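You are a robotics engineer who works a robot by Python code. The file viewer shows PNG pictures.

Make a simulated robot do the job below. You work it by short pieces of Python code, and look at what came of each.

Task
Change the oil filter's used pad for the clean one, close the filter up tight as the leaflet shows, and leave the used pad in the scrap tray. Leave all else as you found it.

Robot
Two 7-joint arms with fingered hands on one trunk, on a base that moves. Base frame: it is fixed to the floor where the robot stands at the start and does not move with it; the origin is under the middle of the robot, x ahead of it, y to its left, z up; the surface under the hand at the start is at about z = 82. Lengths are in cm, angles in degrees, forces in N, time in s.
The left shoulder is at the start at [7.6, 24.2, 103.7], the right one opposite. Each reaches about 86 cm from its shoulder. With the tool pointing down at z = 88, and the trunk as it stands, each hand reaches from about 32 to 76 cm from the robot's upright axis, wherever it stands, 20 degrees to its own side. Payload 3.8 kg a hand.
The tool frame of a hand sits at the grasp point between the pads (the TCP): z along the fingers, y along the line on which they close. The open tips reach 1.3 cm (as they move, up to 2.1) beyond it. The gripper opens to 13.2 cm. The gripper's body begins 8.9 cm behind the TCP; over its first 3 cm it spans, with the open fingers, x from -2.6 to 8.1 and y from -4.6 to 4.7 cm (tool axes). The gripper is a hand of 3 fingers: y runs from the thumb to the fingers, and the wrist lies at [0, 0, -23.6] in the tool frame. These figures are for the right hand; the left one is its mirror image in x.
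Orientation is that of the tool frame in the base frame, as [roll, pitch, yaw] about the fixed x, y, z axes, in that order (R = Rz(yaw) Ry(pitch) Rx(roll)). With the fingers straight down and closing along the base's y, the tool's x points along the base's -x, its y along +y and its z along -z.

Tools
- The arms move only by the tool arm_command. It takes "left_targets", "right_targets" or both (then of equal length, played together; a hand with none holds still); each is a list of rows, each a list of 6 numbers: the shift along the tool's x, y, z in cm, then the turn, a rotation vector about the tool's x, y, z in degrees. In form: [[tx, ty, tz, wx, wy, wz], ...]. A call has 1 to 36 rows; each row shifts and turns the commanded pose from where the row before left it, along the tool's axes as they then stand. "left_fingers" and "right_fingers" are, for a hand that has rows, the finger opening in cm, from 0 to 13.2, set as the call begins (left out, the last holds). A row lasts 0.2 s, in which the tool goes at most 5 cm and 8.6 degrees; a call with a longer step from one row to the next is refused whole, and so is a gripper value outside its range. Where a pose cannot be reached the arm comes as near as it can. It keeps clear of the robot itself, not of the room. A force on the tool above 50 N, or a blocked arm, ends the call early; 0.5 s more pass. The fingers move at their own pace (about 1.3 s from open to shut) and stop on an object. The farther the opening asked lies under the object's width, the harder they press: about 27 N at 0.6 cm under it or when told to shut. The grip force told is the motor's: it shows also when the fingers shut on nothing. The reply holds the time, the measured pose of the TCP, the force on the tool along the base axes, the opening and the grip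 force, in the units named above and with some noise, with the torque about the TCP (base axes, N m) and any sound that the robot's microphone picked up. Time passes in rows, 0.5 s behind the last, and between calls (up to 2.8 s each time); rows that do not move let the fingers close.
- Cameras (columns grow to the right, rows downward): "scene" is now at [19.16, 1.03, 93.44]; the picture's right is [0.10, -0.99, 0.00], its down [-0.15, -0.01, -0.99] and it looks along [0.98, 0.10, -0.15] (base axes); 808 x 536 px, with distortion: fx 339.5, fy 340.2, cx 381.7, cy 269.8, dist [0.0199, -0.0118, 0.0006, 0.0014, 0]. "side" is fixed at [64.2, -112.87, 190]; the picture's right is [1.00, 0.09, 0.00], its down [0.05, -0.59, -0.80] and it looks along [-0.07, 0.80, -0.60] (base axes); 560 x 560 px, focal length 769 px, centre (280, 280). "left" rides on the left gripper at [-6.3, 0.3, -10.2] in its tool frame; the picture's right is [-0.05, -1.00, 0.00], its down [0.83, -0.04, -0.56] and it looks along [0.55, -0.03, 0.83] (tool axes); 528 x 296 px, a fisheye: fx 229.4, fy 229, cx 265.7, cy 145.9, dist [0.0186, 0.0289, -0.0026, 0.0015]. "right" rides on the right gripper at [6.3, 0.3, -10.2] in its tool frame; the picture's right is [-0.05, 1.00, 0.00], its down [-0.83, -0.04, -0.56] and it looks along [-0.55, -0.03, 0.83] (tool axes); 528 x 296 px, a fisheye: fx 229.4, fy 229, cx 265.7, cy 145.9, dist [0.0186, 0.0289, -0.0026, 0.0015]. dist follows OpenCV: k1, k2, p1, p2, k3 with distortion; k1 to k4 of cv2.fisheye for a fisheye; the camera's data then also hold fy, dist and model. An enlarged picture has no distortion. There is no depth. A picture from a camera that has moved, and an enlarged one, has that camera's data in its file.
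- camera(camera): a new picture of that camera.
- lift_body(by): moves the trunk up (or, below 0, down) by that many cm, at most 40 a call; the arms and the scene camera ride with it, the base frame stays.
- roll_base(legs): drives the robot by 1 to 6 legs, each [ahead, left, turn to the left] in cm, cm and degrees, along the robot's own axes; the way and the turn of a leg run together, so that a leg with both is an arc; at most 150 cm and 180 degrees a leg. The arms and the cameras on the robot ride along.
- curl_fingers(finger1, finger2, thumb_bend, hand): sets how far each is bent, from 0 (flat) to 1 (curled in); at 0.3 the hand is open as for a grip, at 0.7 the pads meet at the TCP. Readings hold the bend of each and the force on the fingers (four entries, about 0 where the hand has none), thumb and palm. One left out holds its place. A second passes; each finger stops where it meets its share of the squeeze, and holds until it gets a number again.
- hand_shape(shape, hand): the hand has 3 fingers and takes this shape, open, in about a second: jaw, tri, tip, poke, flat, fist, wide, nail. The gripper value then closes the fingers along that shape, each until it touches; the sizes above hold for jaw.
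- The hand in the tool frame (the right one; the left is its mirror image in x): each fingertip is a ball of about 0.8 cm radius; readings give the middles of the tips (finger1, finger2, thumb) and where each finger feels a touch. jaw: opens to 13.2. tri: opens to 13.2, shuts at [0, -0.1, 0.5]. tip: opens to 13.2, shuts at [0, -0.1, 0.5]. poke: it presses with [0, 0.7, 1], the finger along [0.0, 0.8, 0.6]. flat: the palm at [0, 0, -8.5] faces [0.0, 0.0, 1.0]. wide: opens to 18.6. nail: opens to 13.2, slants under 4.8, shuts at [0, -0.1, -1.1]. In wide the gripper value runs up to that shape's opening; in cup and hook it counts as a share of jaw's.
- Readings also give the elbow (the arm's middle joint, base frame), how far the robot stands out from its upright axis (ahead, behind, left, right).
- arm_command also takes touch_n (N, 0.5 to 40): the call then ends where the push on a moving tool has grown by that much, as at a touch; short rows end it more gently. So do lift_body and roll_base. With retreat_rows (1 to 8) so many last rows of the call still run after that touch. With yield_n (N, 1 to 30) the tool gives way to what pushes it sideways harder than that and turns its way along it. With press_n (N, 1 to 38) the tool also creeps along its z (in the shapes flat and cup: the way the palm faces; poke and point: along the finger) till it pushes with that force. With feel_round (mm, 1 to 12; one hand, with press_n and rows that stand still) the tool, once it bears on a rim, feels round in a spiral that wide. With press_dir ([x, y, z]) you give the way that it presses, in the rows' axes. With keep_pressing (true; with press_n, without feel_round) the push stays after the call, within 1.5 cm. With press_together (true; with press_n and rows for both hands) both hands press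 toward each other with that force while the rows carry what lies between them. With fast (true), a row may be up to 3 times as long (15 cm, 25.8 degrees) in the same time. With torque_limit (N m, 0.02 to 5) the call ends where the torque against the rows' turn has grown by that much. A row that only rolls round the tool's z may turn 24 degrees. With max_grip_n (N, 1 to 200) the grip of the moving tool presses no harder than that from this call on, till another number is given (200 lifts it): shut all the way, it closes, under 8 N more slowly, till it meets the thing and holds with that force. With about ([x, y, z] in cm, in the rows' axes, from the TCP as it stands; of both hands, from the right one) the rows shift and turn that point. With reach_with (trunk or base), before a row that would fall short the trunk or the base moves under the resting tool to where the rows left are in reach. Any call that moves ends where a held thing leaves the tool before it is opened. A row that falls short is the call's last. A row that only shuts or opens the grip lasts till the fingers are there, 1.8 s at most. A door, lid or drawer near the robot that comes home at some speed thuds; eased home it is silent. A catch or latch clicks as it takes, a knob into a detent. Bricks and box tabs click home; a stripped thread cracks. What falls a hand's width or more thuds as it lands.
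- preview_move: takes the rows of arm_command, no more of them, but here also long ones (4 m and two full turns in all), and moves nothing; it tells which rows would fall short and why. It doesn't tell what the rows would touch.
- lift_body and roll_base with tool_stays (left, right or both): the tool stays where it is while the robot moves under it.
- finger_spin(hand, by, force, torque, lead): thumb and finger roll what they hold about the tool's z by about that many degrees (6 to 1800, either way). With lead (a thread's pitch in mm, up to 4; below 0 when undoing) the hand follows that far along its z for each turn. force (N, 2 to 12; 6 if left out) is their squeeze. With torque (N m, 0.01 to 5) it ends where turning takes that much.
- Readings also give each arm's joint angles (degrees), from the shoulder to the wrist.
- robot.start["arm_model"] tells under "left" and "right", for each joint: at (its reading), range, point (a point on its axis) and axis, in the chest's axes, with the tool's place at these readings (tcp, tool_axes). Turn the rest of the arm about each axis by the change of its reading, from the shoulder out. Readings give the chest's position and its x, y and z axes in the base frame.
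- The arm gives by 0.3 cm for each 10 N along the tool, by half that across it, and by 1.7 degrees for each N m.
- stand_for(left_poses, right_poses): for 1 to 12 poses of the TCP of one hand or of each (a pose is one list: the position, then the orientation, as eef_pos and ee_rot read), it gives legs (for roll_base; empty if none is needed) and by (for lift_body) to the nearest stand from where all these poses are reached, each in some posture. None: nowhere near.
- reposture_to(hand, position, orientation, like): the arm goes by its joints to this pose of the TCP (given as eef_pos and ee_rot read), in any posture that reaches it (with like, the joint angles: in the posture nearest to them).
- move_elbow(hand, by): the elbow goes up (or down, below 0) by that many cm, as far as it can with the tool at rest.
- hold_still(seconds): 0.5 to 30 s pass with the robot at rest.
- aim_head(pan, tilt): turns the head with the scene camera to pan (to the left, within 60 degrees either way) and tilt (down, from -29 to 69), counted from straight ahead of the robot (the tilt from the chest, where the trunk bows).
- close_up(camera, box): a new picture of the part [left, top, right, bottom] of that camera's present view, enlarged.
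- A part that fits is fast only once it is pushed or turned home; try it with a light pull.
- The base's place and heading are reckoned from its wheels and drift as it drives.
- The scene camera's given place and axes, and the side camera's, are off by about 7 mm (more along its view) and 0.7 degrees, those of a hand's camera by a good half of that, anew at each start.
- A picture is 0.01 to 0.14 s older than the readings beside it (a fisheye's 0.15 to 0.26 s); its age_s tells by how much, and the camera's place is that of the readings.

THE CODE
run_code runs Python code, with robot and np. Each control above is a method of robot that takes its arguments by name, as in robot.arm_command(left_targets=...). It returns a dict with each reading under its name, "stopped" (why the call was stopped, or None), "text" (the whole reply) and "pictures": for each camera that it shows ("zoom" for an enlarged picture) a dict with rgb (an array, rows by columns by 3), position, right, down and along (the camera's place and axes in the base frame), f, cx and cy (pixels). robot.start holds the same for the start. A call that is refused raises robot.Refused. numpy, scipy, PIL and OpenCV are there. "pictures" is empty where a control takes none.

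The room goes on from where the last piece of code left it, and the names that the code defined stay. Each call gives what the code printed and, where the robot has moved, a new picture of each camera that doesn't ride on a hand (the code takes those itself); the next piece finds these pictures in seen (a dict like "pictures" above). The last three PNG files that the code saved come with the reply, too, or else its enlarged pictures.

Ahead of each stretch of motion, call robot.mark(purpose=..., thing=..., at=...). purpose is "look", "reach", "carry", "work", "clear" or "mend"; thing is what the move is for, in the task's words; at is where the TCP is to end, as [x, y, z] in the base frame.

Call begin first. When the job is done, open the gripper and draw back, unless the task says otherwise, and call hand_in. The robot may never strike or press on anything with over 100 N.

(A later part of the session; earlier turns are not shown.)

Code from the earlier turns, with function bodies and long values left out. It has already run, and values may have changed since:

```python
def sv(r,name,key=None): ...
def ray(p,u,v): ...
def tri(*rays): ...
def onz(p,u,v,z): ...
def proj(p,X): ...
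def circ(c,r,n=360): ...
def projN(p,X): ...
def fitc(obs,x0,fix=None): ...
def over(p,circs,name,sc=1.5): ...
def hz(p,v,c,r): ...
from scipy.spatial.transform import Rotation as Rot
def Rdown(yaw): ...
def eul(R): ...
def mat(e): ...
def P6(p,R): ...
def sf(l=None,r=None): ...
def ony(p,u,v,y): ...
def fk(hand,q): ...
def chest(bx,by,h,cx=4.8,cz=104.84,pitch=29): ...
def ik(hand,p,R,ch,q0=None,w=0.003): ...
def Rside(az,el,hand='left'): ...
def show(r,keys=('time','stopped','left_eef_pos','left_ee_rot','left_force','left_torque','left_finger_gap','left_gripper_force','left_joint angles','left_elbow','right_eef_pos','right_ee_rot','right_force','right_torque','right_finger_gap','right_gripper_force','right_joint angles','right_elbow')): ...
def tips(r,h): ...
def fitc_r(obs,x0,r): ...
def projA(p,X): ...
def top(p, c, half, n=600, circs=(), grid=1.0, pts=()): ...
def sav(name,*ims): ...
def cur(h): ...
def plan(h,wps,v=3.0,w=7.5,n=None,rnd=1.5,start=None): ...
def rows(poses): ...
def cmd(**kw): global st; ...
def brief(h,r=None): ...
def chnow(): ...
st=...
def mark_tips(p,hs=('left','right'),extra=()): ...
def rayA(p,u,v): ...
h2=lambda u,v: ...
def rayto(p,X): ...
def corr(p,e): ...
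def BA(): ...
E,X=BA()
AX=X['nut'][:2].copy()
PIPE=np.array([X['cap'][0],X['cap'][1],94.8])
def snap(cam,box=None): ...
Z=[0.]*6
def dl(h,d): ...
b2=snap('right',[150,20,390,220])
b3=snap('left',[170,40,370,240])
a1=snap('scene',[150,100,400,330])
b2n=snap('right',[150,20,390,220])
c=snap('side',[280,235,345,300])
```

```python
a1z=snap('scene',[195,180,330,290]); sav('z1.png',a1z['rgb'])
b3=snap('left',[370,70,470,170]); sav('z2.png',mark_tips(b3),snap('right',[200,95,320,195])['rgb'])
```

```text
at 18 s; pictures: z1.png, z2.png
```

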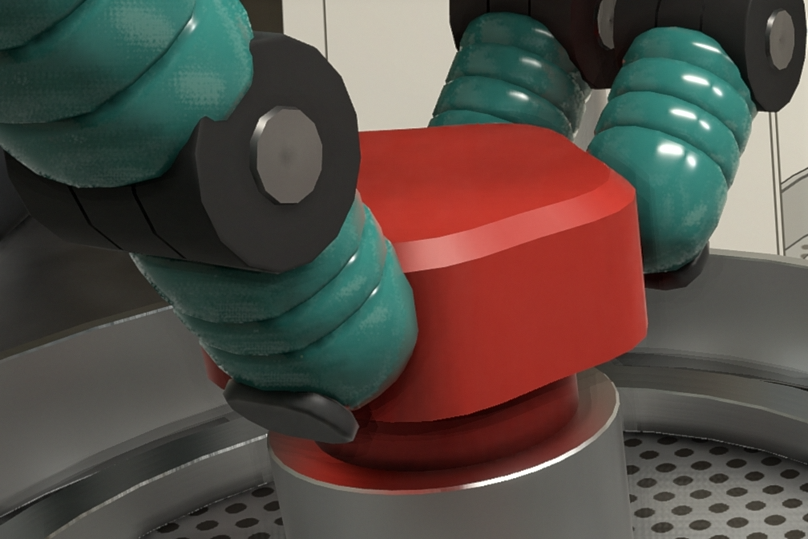

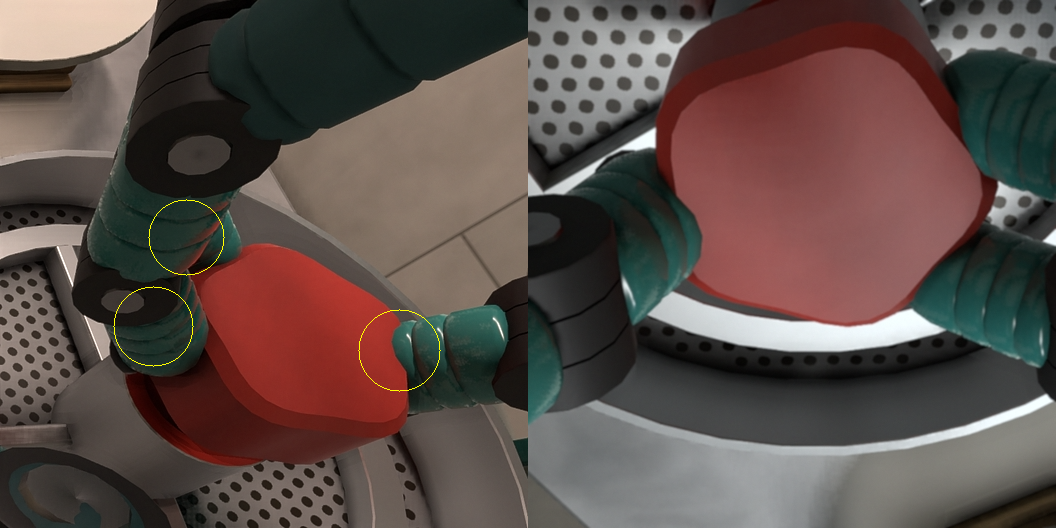

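```python
st=robot.hold_still(seconds=1.0); print(st['text'])
```

```text
time: 19.2
left_eef_pos: [69.32, 18.63, 94.95]
left_ee_rot: [-179.9, 59.8, 80.2]
left_force: [3.9, -0.8, -0.5]
left_mean force: [3.34, -0.37, -0.16]
left_torque: [0.11, -0.11, 0.03]
left_finger_gap: 1.25
left_gripper_force: 26.6
left_shape: jaw
left_bend: [0.66, 0.66, 0.66]
left_finger forces: [13.3, 16.0, 0.0, 0.1, 23.4, 0.1]
left_fingertips: [[-1.19, 1.44, 0.52], [1.22, 1.42, 0.5], [0.04, -1.27, 0.27]]
left_touch: [[-1.02, 0.81, 0.35], [1.05, 1.02, 0.73], [0.09, -0.75, 0.38]]
left_joint angles: [52.6, 63.8, -27.6, 109.2, -66.8, 56.8, -138.3]
left_elbow: [55.81, 62.96, 101.58]
right_eef_pos: [56.45, 19.04, 93.86]
right_ee_rot: [179.6, 0.2, 59.4]
right_force: [-8.0, -5.5, 1.2]
right_mean force: [-6.96, -5.63, 1.77]
right_torque: [0.13, -0.04, 0.1]
right_finger_gap: 2.92
right_gripper_force: 27.0
right_shape: jaw
right_bend: [0.61, 0.64, 0.62]
right_finger forces: [11.7, 6.0, 0.1, 0.1, 25.0, 0.0]
right_fingertips: [[1.23, 2.36, 0.47], [-1.19, 1.9, 0.38], [-0.01, -2.0, 0.28]]
right_touch: [[1.01, 2.21, 0.62], [-0.73, 1.66, 0.9], [0.1, -1.75, 0.27]]
right_joint angles: [120.6, 29.8, -82.1, 107.4, 100.8, -80.8, 118.0]
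right_elbow: [52.21, -10.09, 122.02]
trunk travel left (down, up): [-43.0, 5.2]
robot x, y, heading: [20.74, 21.2, -15.0]
stands out: [52.7, 28.0, 56.8, 30.9]
chest position: [22.92, 20.88, 113.2]
chest axes: [[0.9119, -0.2419, -0.3314], [0.2566, 0.9665, 0.0007], [0.3202, -0.0857, 0.9435]]
head pan, tilt: [1.9, 27.0]
at 19 s; pictures: scene, side
```

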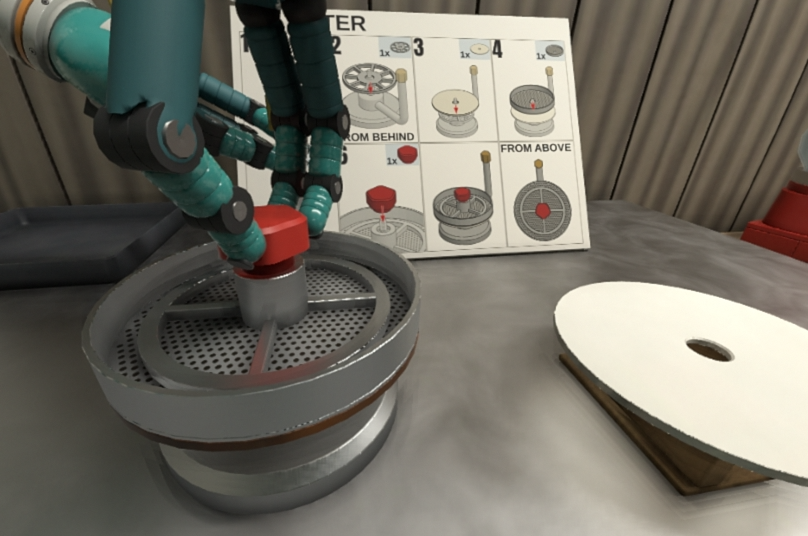

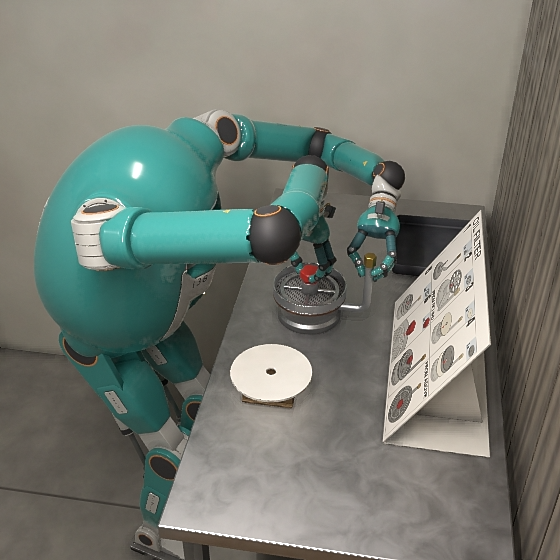

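```python
b2n=snap('right',[170,40,350,220]); a1=snap('scene',[160,160,340,320]); b3=snap('left',[350,50,490,190])
T=tips(st,'right'); print(T)
sav('z1.png',top(b2n,[56.7,19.4,94.11],3.5,500,pts=[st['right_eef_pos']],circs=[(t,0.8) for t in T]),top(a1,[56.7,19.4,94.11],3.5,500,pts=[AX]),top(b3,[56.7,19.4,94.11],3.5,500,circs=[(t,0.8) for t in T]))
sav('z2.png',mark_tips(a1))
sav('z3.png',mark_tips(b2n),mark_tips(b3))
cp,cR=chnow()
for q in ([121.0,29.8,-82.8,107.2,101.0,-79.5,127.2],[120.6,29.8,-82.1,107.4,100.8,-80.8,118.0]):
    a,b,P=fk('right',q); print(cp+cR@a,eul(cR@b))
```

```text
[[59.11 18.89 93.4 ]
 [57.48 17.05 93.5 ]
 [54.72 20.05 93.57]]
[56.59 19.31 93.7 ] [np.float64(179.94591711954155), np.float64(-0.4304721477251062), np.float64(49.82886637946347)]
[56.45 19.06 93.83] [np.float64(179.6074348258335), np.float64(0.16730211532241726), np.float64(59.30295362970659)]
at 19 s; pictures: z1.png, z2.png, z3.png
```

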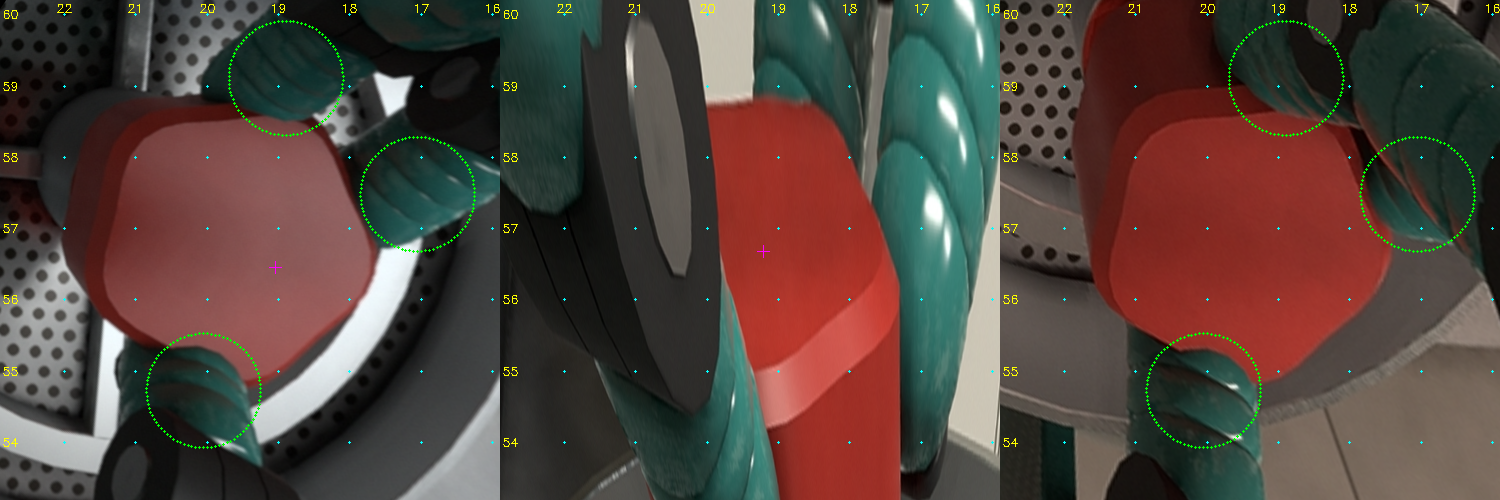

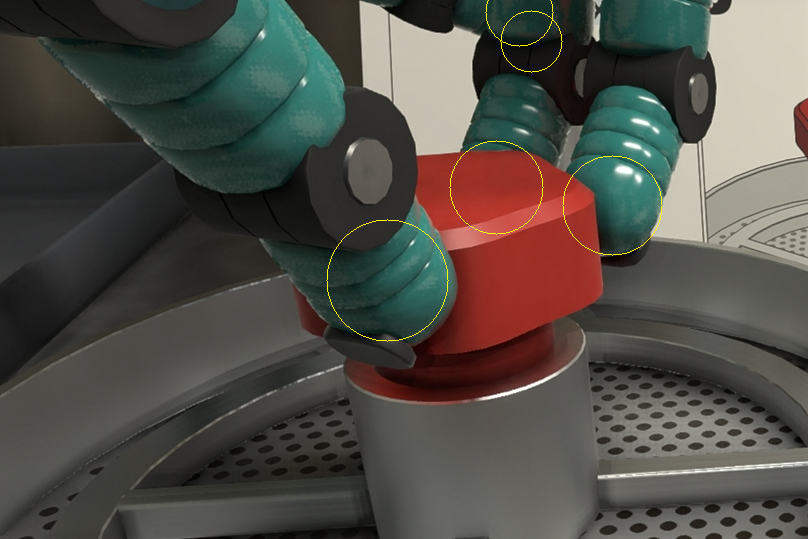

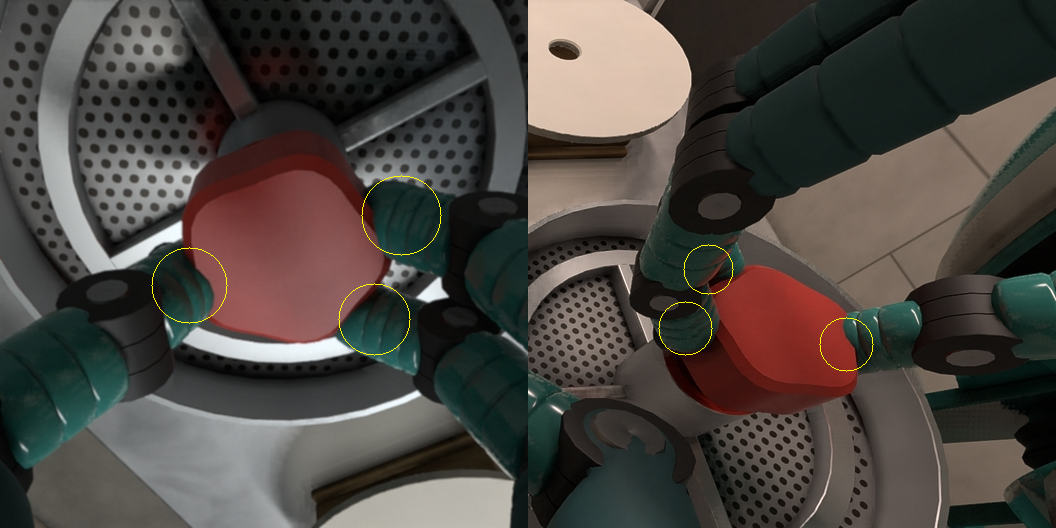

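```python
robot.mark(purpose='mend',thing="oil filter's red nut: centre the grip",at=[56.72,19.5,93.6])
d=dl('right',[0.05,0.11,-0.05]); 
cmd(right_targets=[Z,d,d],right_fingers=4.9); brief('right'); brief('left')
b2n=snap('right',[170,40,350,220]); a1=snap('scene',[160,160,340,320]); b3=snap('left',[350,50,490,190])
T=tips(st,'right')
sav('z1.png',top(b2n,[56.7,19.4,94.11],3.5,500,pts=[st['right_eef_pos']],circs=[(t,0.8) for t in T]),top(a1,[56.7,19.4,94.11],3.5,500,pts=[st['right_eef_pos']]),top(b3,[56.7,19.4,94.11],3.5,500,circs=[(t,0.8) for t in T]))
```

```text
right t 20.9 stop None p [56.82, 19.41, 93.66] rot [179.8, -0.1, 59.4] F [-0.1, 0.3, -0.3] T [-0.01, 0.0, 0.01] gap 4.89 grip 0.0 
    q [120.4, 29.1, -82.2, 106.4, 100.6, -80.5, 117.6] elbow [52.05, -9.76, 121.71] tips [[1.21, 3.18, 0.56], [-1.22, 3.21, 0.48], [0.02, -3.41, 0.37]] ff [0.0, 0.0, 0.1, 0.0, 0.0, 0.0]
left t 20.9 stop None p [69.25, 18.75, 94.97] rot [179.7, 59.9, 79.7] F [1.2, -0.3, -0.1] T [0.06, -0.07, 0.01] gap 1.25 grip 26.2 
    q [52.6, 63.8, -27.6, 109.5, -67.1, 56.6, -138.2] elbow [55.81, 62.96, 101.58] tips [[-1.19, 1.44, 0.52], [1.22, 1.42, 0.5], [0.04, -1.27, 0.27]] ff [13.0, 15.1, 0.0, 0.0, 25.3, 0.0]
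at 21 s; pictures: scene, side, z1.png
```

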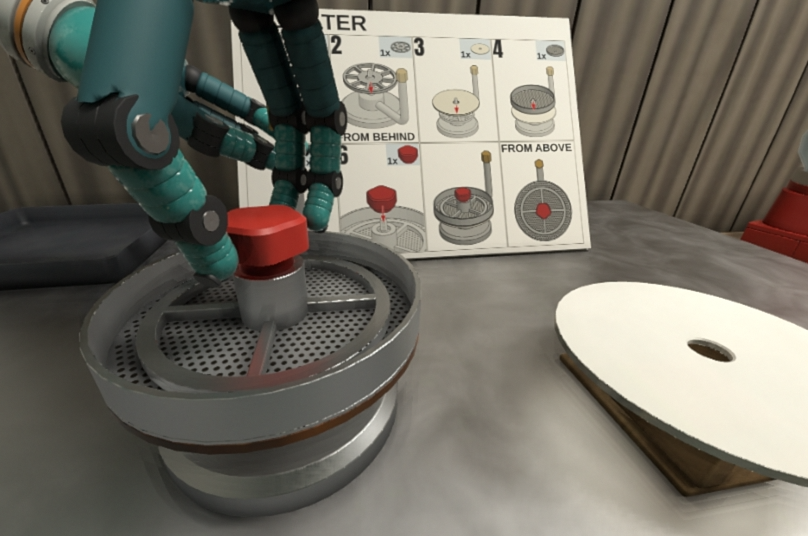

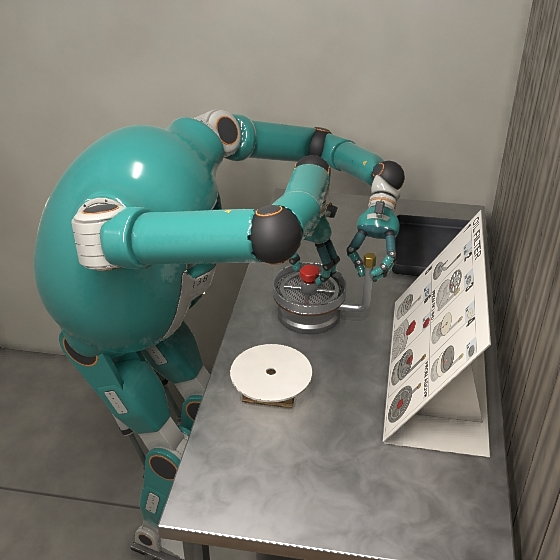

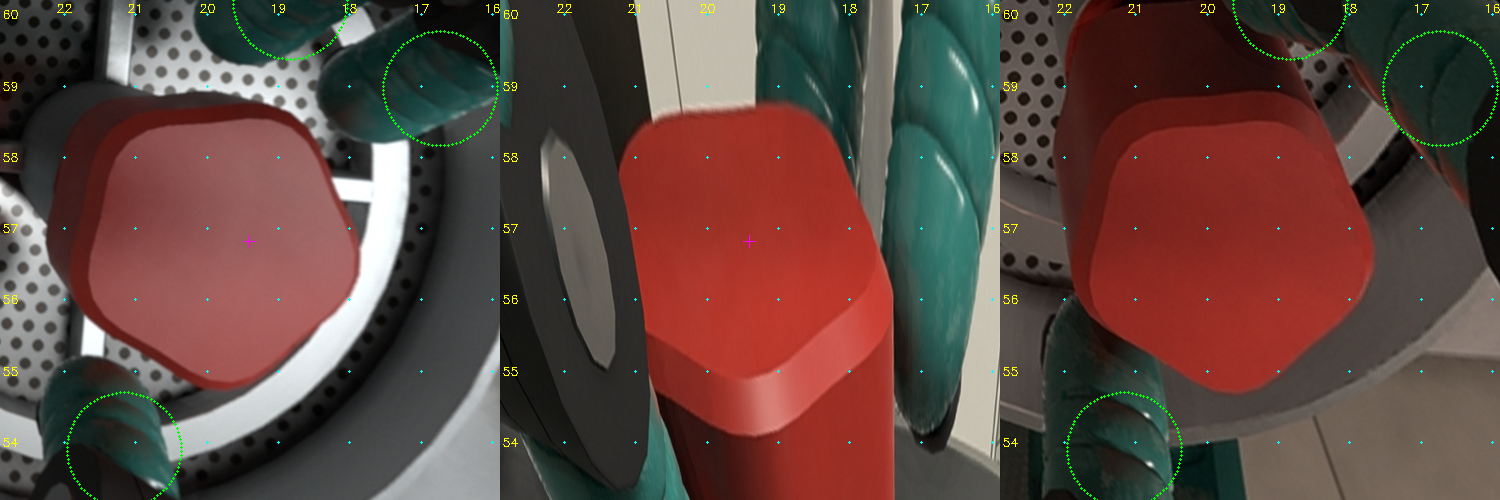

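```python
robot.mark(purpose='work',thing="oil filter's red nut: unscrew it",at=[56.8,19.6,93.8])
cmd(right_targets=[dl('right',[0,0.18,0]),Z,Z,Z],right_fingers=0,max_grip_n=10); brief('right'); print(st['right_touch'],st['right_mean force'])
aN0=snap('scene',[190,180,340,300])
def turn(total,pitch,step=20,**kw):
    n=int(np.ceil(abs(total)/step))+1; sp=np.ones(n); sp[0]=sp[-1]=0.5; a=sp/sp.sum()*total
    return cmd(right_targets=[[0,0,float(x/360*pitch),0,0,float(x)] for x in a],**kw)
turn(-144,0.2,torque_limit=0.6); brief('right'); brief('left'); print(st['right_touch'])
aN1=snap('scene',[190,180,340,300]); b2n=snap('right',[170,40,350,220])
sav('z1.png',aN0['rgb'],aN1['rgb']); sav('z2.png',mark_tips(b2n))
```

```text
right t 22.2 stop None p [56.68, 19.57, 93.71] rot [179.7, 0.1, 59.4] F [-7.5, -11.0, 13.6] T [-0.68, 0.38, 0.03] gap 3.03 grip 9.9 
    q [120.5, 29.0, -82.1, 106.5, 100.7, -80.7, 117.8] elbow [52.05, -9.76, 121.71] tips [[1.21, 2.31, 0.5], [-1.15, 2.2, 0.4], [-0.11, -2.2, 0.42]] ff [0.1, 0.1, 0.0, 0.1, 0.0, 0.0]
Traceback (most recent call last):
  File "code31", line 3, in <module>
    cmd(right_targets=[dl('right',[0,0.18,0]),Z,Z,Z],right_fingers=0,max_grip_n=10); brief('right'); print(st['right_touch'],st['right_mean force'])
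                                                                                                           ~~^^^^^^^^^^^^^^^
KeyError: 'right_touch'
at 22 s; pictures: scene, side
```

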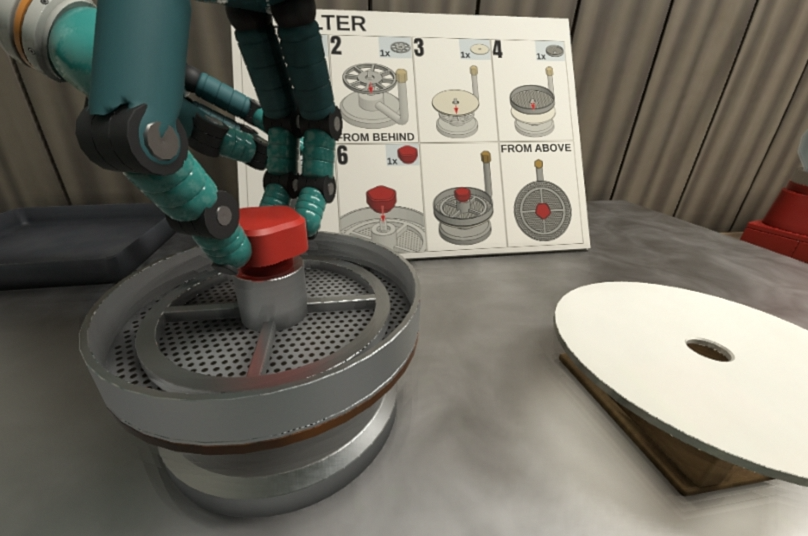

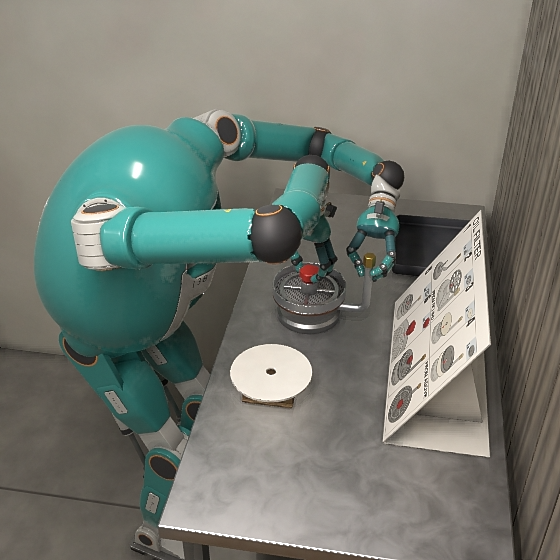

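```python
print(st['text'])
aN0=snap('scene',[190,180,340,300]); b2n=snap('right',[170,40,350,220]); b3=snap('left',[350,50,490,190])
sav('z1.png',mark_tips(aN0)); sav('z2.png',mark_tips(b2n),mark_tips(b3))
```

```text
time: 22.2
left_eef_pos: [69.22, 18.75, 94.97]
left_ee_rot: [179.7, 59.8, 79.7]
left_force: [1.9, 2.2, 0.2]
left_mean force: [0.5, 0.32, 0.22]
left_torque: [0.09, -0.07, 0.0]
left_finger_gap: 1.24
left_gripper_force: 26.8
left_shape: jaw
left_bend: [0.66, 0.67, 0.66]
left_finger forces: [13.4, 15.3, 0.0, 0.0, 26.0, 0.0]
left_fingertips: [[-1.19, 1.44, 0.52], [1.22, 1.42, 0.5], [0.04, -1.27, 0.27]]
left_touch: [[-0.98, 0.91, 0.28], [1.12, 0.9, 0.66], [-0.02, -0.74, 0.36]]
left_joint angles: [52.5, 63.8, -27.6, 109.5, -67.1, 56.6, -138.2]
left_elbow: [55.71, 63.11, 101.59]
right_eef_pos: [56.68, 19.57, 93.71]
right_ee_rot: [179.7, 0.1, 59.4]
right_force: [-7.5, -11.0, 13.6]
right_mean force: [-1.39, -1.86, 1.24]
right_torque: [-0.68, 0.38, 0.03]
right_finger_gap: 3.03
right_gripper_force: 9.9
right_shape: jaw
right_bend: [0.61, 0.62, 0.61]
right_finger forces: [0.1, 0.1, 0.0, 0.1, 0.0, 0.0]
right_fingertips: [[1.21, 2.31, 0.5], [-1.15, 2.2, 0.4], [-0.11, -2.2, 0.42]]
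right_joint angles: [120.5, 29.0, -82.1, 106.5, 100.7, -80.7, 117.8]
right_elbow: [52.05, -9.76, 121.71]
right joints allow a turn about the tool's z of: [90.0, -290.0]
trunk travel left (down, up): [-43.0, 5.2]
robot x, y, heading: [20.73, 21.2, -15.0]
stands out: [52.6, 28.0, 56.9, 30.7]
chest position: [22.93, 20.86, 113.3]
chest axes: [[0.912, -0.2421, -0.331], [0.2567, 0.9665, 0.0005], [0.3198, -0.0854, 0.9436]]
head pan, tilt: [1.9, 27.0]
at 22 s; pictures: z1.png, z2.png
```

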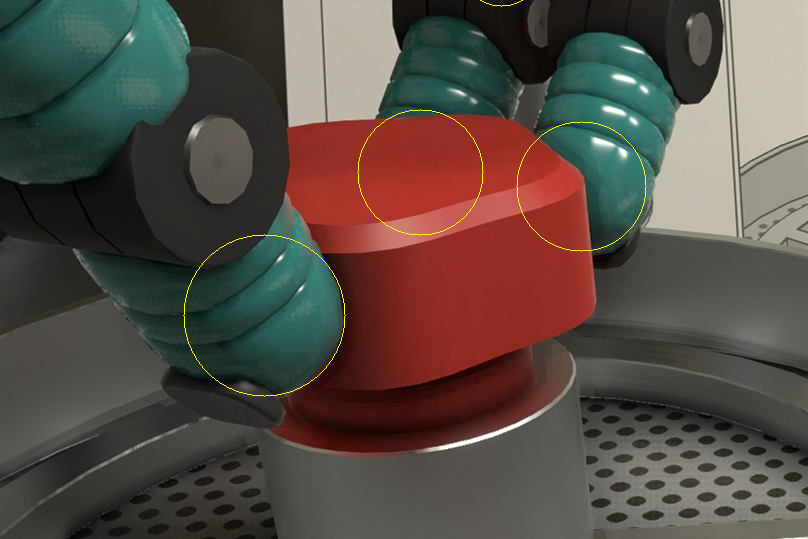

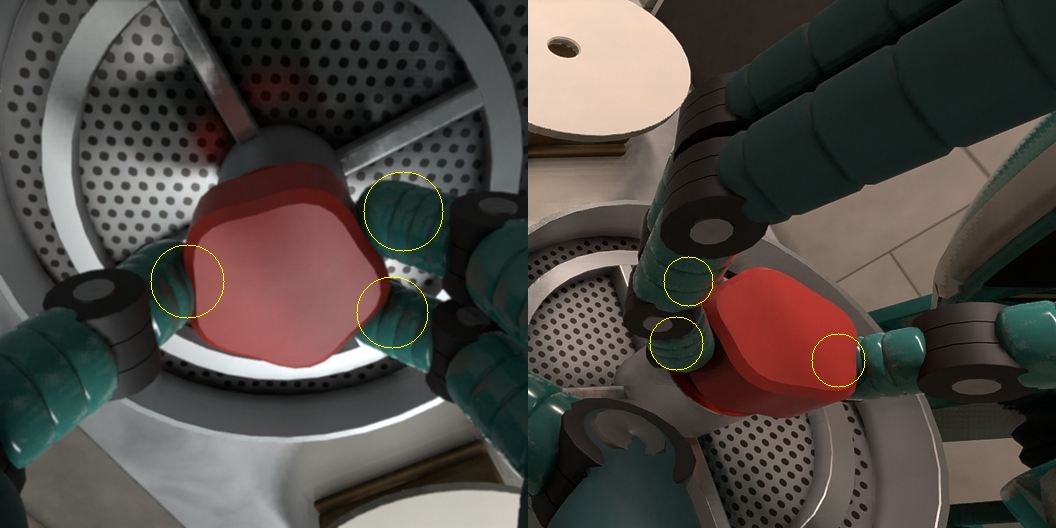

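```python
def turn(total,pitch,step=20,still=0,**kw):
    n=int(np.ceil(abs(total)/step))+1; sp=np.ones(n); sp[0]=sp[-1]=0.5; a=sp/sp.sum()*total
    return cmd(right_targets=[[0,0,float(x/360*pitch),0,0,float(x)] for x in a]+[Z]*still,**kw)
turn(-144,0.2,still=2); brief('right'); brief('left'); print(st.get('right_touch'),st.get('right_mean force'))
aN1=snap('scene',[190,180,340,300]); b2n=snap('right',[170,40,350,220])
sav('z1.png',aN0['rgb'],aN1['rgb']); sav('z2.png',mark_tips(b2n))
```

```text
right t 24.5 stop None p [56.88, 19.68, 93.84] rot [-179.9, 0.3, -156.5] F [3.8, -0.5, -0.8] T [0.05, -0.06, -0.03] gap 2.8 grip 10.1 
    q [114.2, 27.6, -75.4, 105.9, 96.0, -87.4, -25.6] elbow [52.97, -9.77, 118.51] tips [[1.19, 2.32, 0.44], [-1.21, 2.19, 0.51], [-0.02, -2.18, 0.42]] ff [4.4, 4.0, 0.1, 0.0, 9.6, 0.0]
left t 24.5 stop None p [69.24, 18.75, 95.05] rot [179.8, 59.7, 79.8] F [-3.2, 1.7, -0.5] T [0.08, -0.04, -0.06] gap 1.19 grip 27.2 
    q [52.4, 63.8, -27.7, 109.5, -67.0, 56.7, -138.3] elbow [55.74, 63.1, 101.55] tips [[-1.19, 1.44, 0.52], [1.22, 1.42, 0.5], [-0.02, -1.38, 0.29]] ff [13.5, 13.1, 0.1, 0.0, 27.9, 0.1]
[[1.06, 1.91, 0.5], [-0.67, 1.88, 1.16], [0.06, -1.86, 0.45]] [4.61, -0.82, -0.25]
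at 25 s; pictures: scene, side, z1.png, z2.png
```

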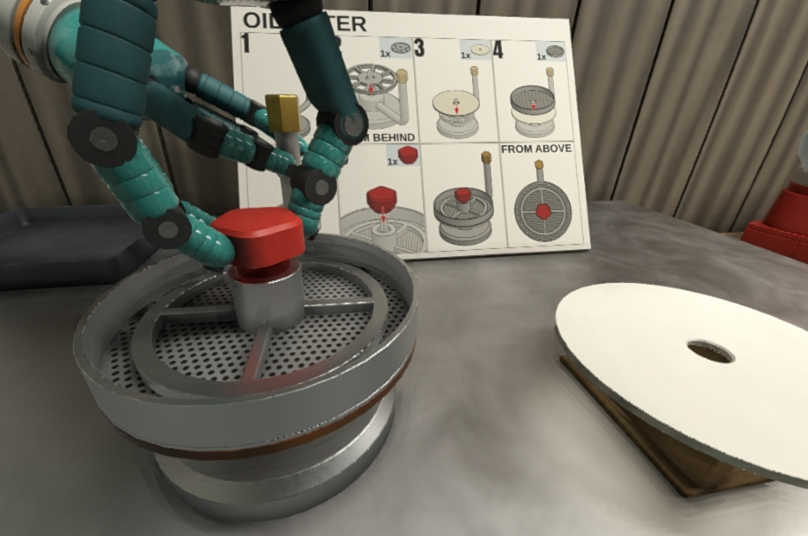

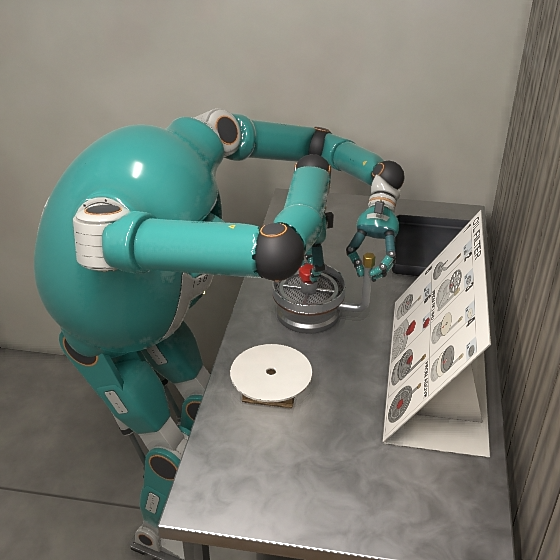

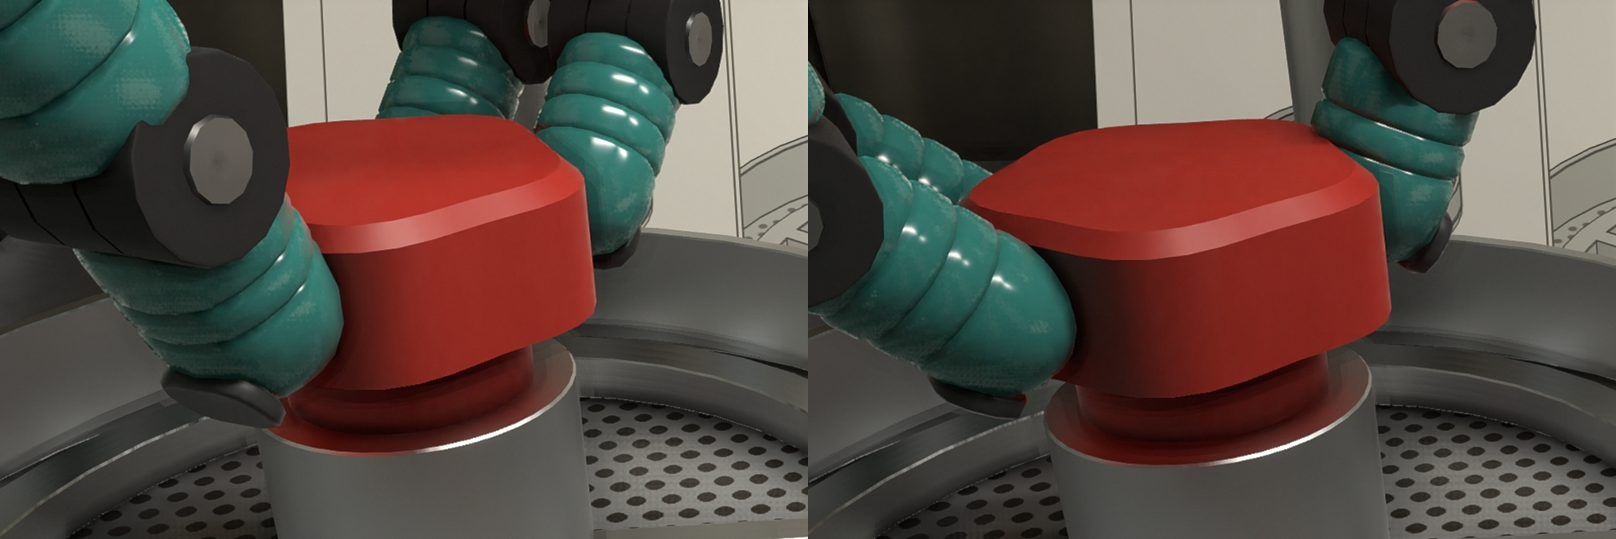

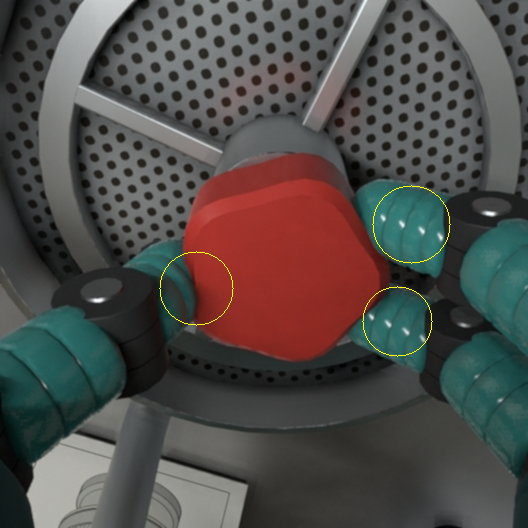

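```python
turn(-108,0.15,still=2); brief('right'); brief('left'); print(st.get('right_touch'),st.get('right_mean force'))
aN2=snap('scene',[190,180,340,300]); b2n=snap('right',[170,40,350,220])
sav('z1.png',aN1['rgb'],aN2['rgb']); sav('z2.png',mark_tips(b2n))
```

```text
right t 26.5 stop None p [56.63, 19.83, 93.87] rot [-179.9, 0.4, -48.7] F [-1.6, 1.9, -0.6] T [0.03, 0.02, -0.03] gap 2.8 grip 10.7 
    q [111.1, 26.8, -71.9, 106.0, 94.2, -90.7, -133.1] elbow [52.8, -10.18, 116.72] tips [[1.19, 2.32, 0.44], [-1.21, 2.19, 0.51], [-0.02, -2.18, 0.42]] ff [5.1, 3.6, 0.0, 0.0, 9.1, 0.0]
left t 26.5 stop None p [69.18, 18.82, 95.05] rot [179.8, 59.8, 79.9] F [-1.9, 0.4, 0.0] T [0.1, -0.03, 0.0] gap 1.18 grip 27.4 
    q [52.5, 63.8, -27.7, 109.5, -67.1, 56.6, -138.2] elbow [55.74, 63.1, 101.55] tips [[-1.19, 1.44, 0.52], [1.22, 1.42, 0.5], [-0.02, -1.38, 0.29]] ff [13.7, 13.7, 0.0, 0.0, 26.6, 0.1]
[[1.11, 2.1, 0.5], [-0.72, 1.87, 1.1], [-0.01, -1.92, 0.38]] [-2.38, 2.15, -0.35]
at 27 s; pictures: scene, side, z1.png, z2.png
```

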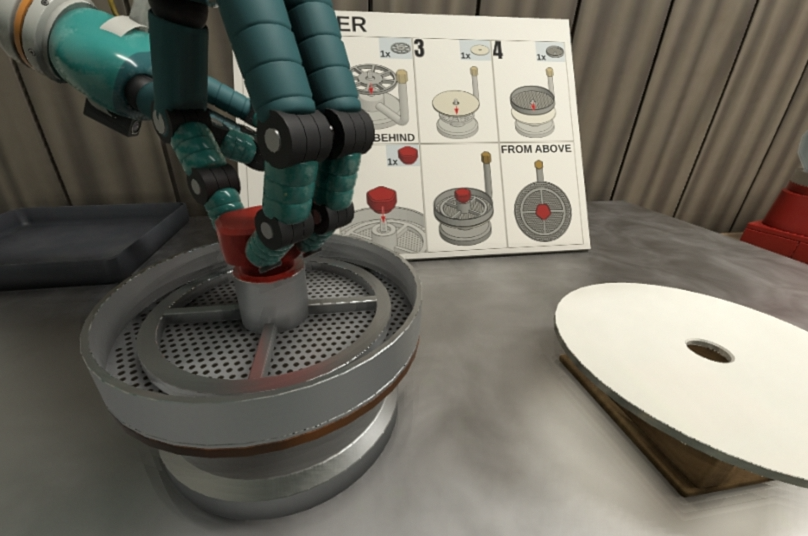

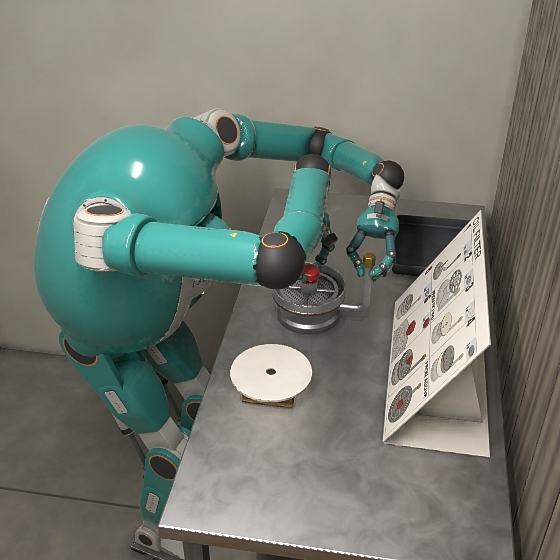

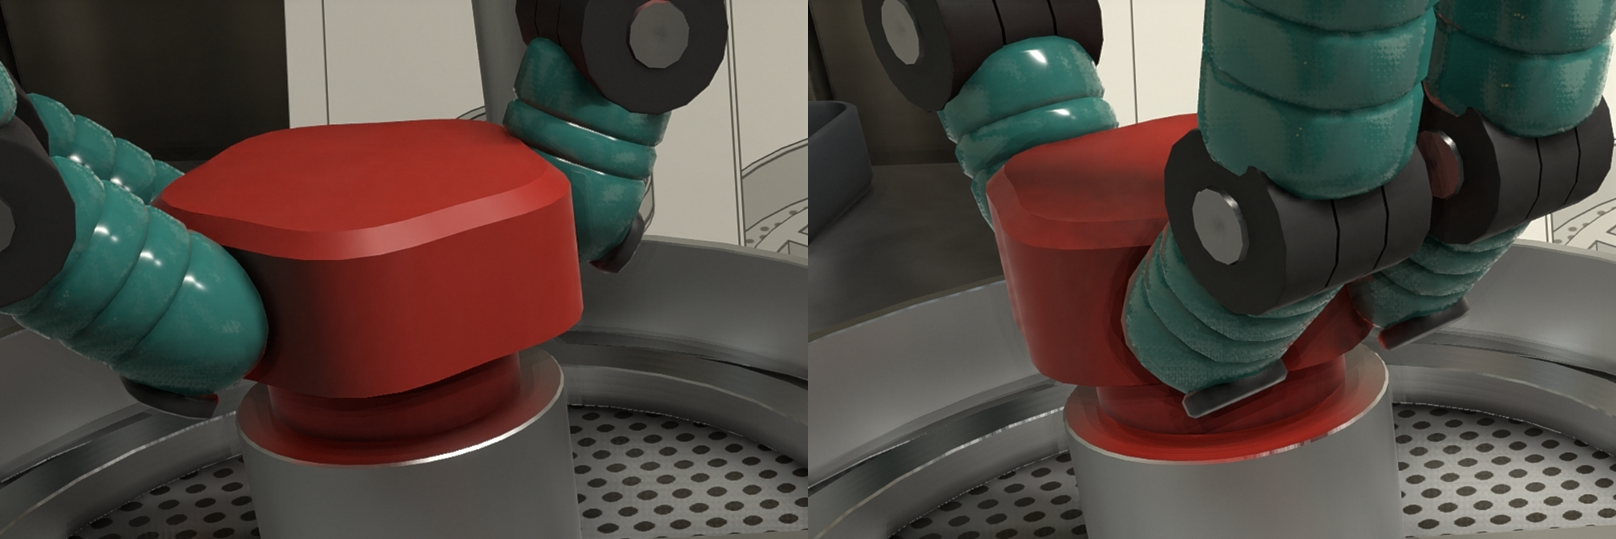

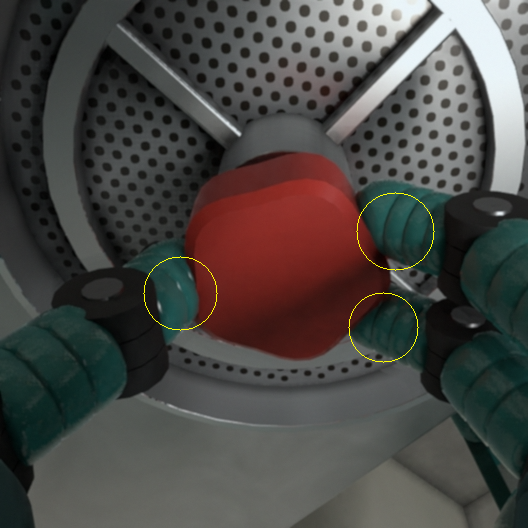

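```python
def spin_rows(total,step=23,d=(0,0,0)):
    n=int(np.ceil(abs(total)/step))+1; sp=np.ones(n); sp[0]=sp[-1]=0.5; f=sp/sp.sum(); out=[]; acc=0
    for x in f:  # d: total shift in the tool axes as they stand at the start
        dd=Rot.from_euler('z',-acc,degrees=True).apply(np.array(d,float)*x); out.append([float(a) for a in dd]+[0.,0.,float(total*x)]); acc+=total*x
    return out
EC=0.17
d=Rot.from_euler('z',288,degrees=True).apply([-EC,0,0])+np.array([0,0,0.03])
cmd(right_targets=[Z]+spin_rows(288,d=d),right_fingers=5.4); brief('right')
aN3=snap('scene',[190,180,340,300]); b2a=snap('right',[170,40,350,220])
cmd(right_targets=[Z]*2,right_fingers=0,max_grip_n=10); brief('right')
cmd(right_targets=spin_rows(-288,step=22,d=(0,0,-0.14))+[[0,0,-0.25,0,0,0],Z,Z,Z],about=[EC,0,0]); brief('right'); print(st.get('right_mean force'),st.get('left_mean force'))
aN4=snap('scene',[190,180,340,300]); b2n=snap('right',[170,40,350,220])
sav('z1.png',aN3['rgb'],aN4['rgb']); sav('z2.png',b2a['rgb'],b2n['rgb'])
```

```text
right t 30.8 stop None p [56.69, 19.49, 93.8] rot [-179.9, -0.2, 23.5] F [-0.1, 0.5, 0.2] T [-0.03, -0.01, 0.01] gap 5.33 grip 0.1 
    q [122.6, 29.4, -84.4, 106.5, 102.5, -78.1, 153.0] elbow [52.04, -9.75, 122.69] tips [[1.16, 3.5, 0.47], [-1.21, 3.52, 0.44], [0.02, -3.6, 0.4]] ff [0.0, 0.0, 0.1, 0.0, 0.0, 0.0]
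right t 32.4 stop None p [56.71, 19.46, 93.77] rot [-179.9, -0.1, 23.5] F [-0.2, 0.3, 0.8] T [-0.03, 0.0, -0.02] gap 3.52 grip 10.3 
    q [122.5, 29.4, -84.4, 106.5, 102.5, -78.1, 152.9] elbow [51.77, -9.49, 122.85] tips [[1.18, 2.56, 0.55], [-1.21, 2.45, 0.46], [-0.02, -2.68, 0.4]] ff [3.7, 4.6, 0.2, 0.0, 8.3, 0.0]
right t 36.3 stop None p [56.75, 19.64, 93.99] rot [-179.7, -0.1, -48.6] F [0.8, -1.7, -7.6] T [-0.05, 0.03, -0.05] gap 3.46 grip 10.2 
    q [112.0, 26.9, -72.2, 106.1, 94.5, -90.9, -133.1] elbow [52.63, -10.08, 116.74] tips [[1.18, 2.56, 0.55], [-1.21, 2.45, 0.46], [-0.02, -2.68, 0.4]] ff [4.4, 4.6, 0.0, 0.0, 8.6, 0.0]
[1.57, -1.46, -5.13] [-1.67, 0.25, 0.25]
at 36 s; pictures: scene, side, z1.png, z2.png
```

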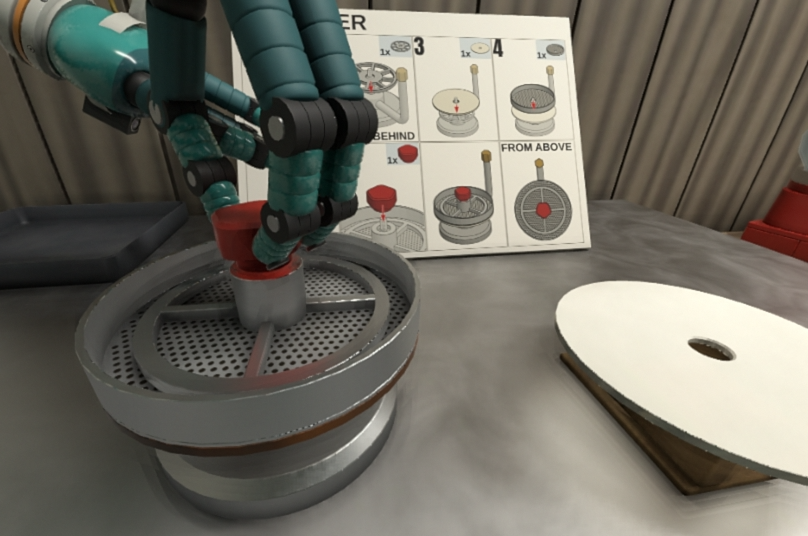

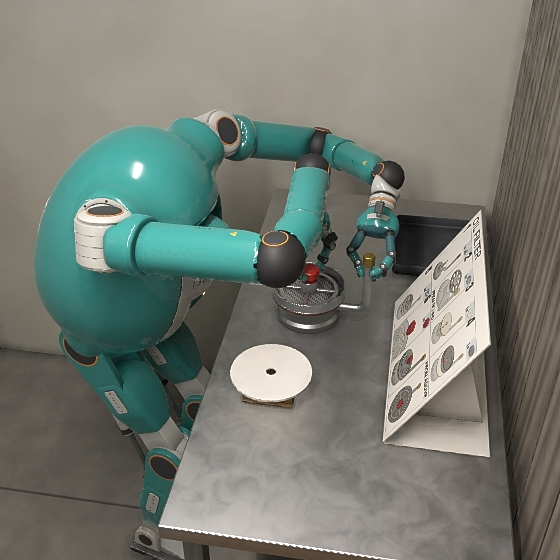

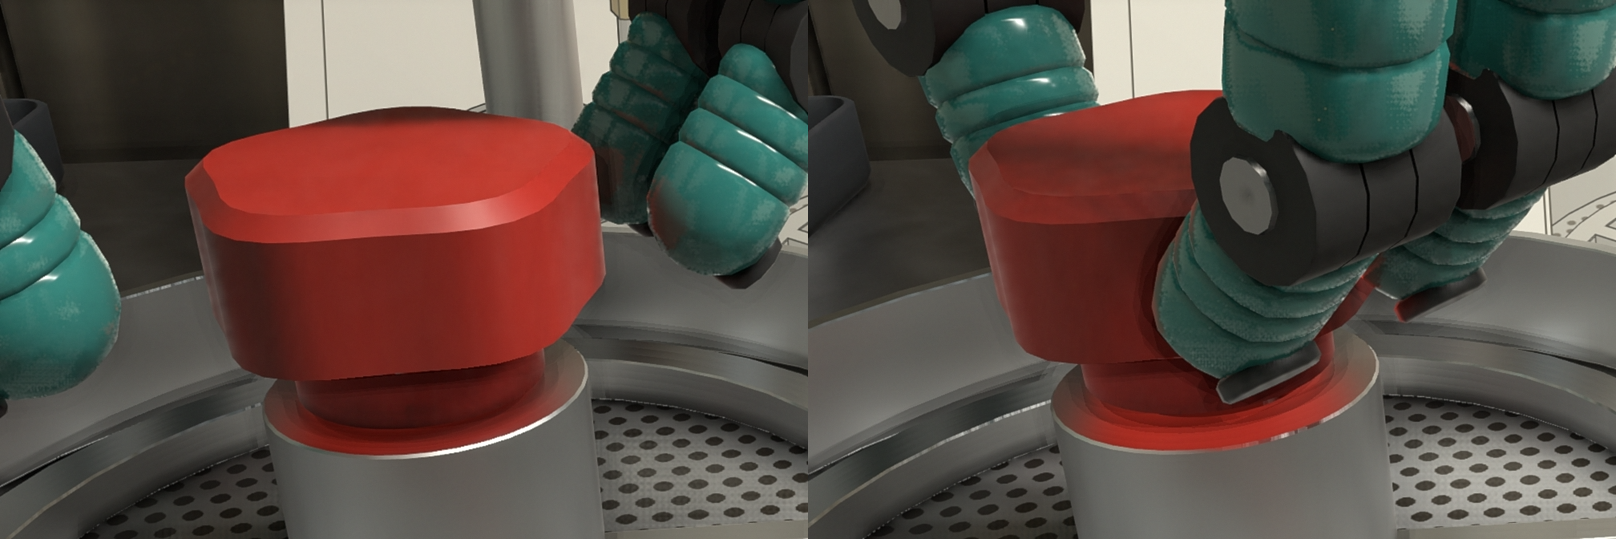

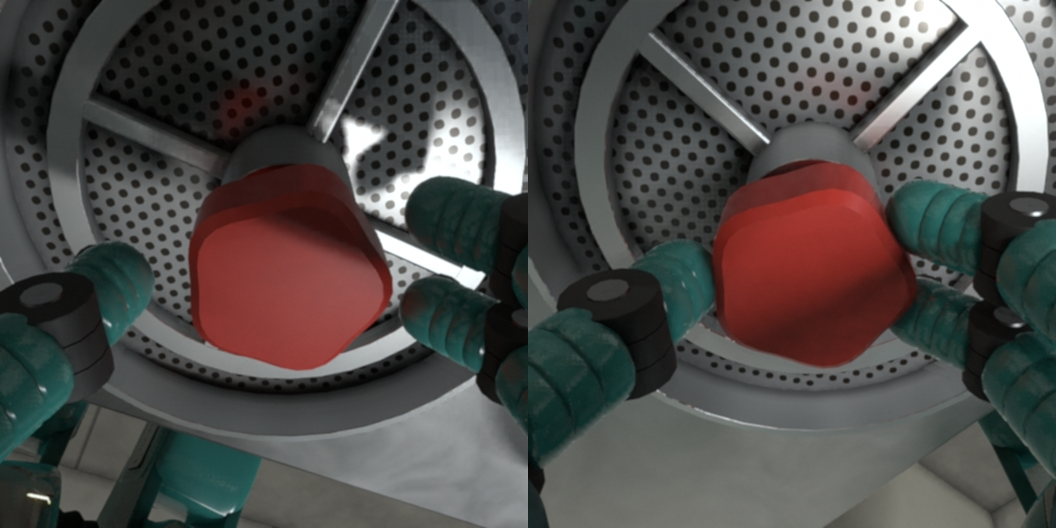

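```python
def rewind(total,ec0,ec1,dz,gap=5.3):
    d=np.array([ec0,0,dz])+Rot.from_euler('z',total,degrees=True).apply([-ec1,0,0])
    return cmd(right_targets=[Z]+spin_rows(total,d=d),right_fingers=gap)
def unscrew():
    cmd(right_targets=[Z]*2,right_fingers=0,max_grip_n=10); g=st['right_finger_gap']
    cmd(right_targets=spin_rows(-288,step=22,d=(0,0,-0.1))+[[0,0,-0.15,0,0,0],Z,Z,Z],about=[EC,0,0])
    print(st['time'],st['stopped'],st['right_eef_pos'],'gap',g,st['right_finger_gap'],'meanF',st.get('right_mean force'),st.get('left_mean force'),'j7',st['right_joint angles'][6])
    return st['right_mean force'][2]
rewind(288,0.17,0.08,0.29); EC=0.08
pics=[snap('scene',[190,170,340,290])]
f=unscrew(); pics.append(snap('scene',[190,170,340,290]))
if f<-1.8 and not st['stopped']:
    rewind(288,EC,EC,0.16); pics.append(snap('scene',[190,170,340,290])); f=unscrew(); pics.append(snap('scene',[190,170,340,290]))
sav('z1.png',pics[0]['rgb'],pics[1]['rgb']); 
if len(pics)>2: sav('z2.png',pics[2]['rgb'],pics[3]['rgb'])
```

```text
46.8 None [56.82, 19.68, 94.06] gap 3.54 3.49 meanF [1.34, -1.92, -3.35] [-1.68, 0.55, 0.19] j7 -133.5
56.8 None [56.72, 19.67, 94.32] gap 3.52 3.41 meanF [1.27, -0.61, -3.85] [-1.08, -0.11, 0.85] j7 -133.2
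at 57 s; pictures: scene, side, z1.png, z2.png
```

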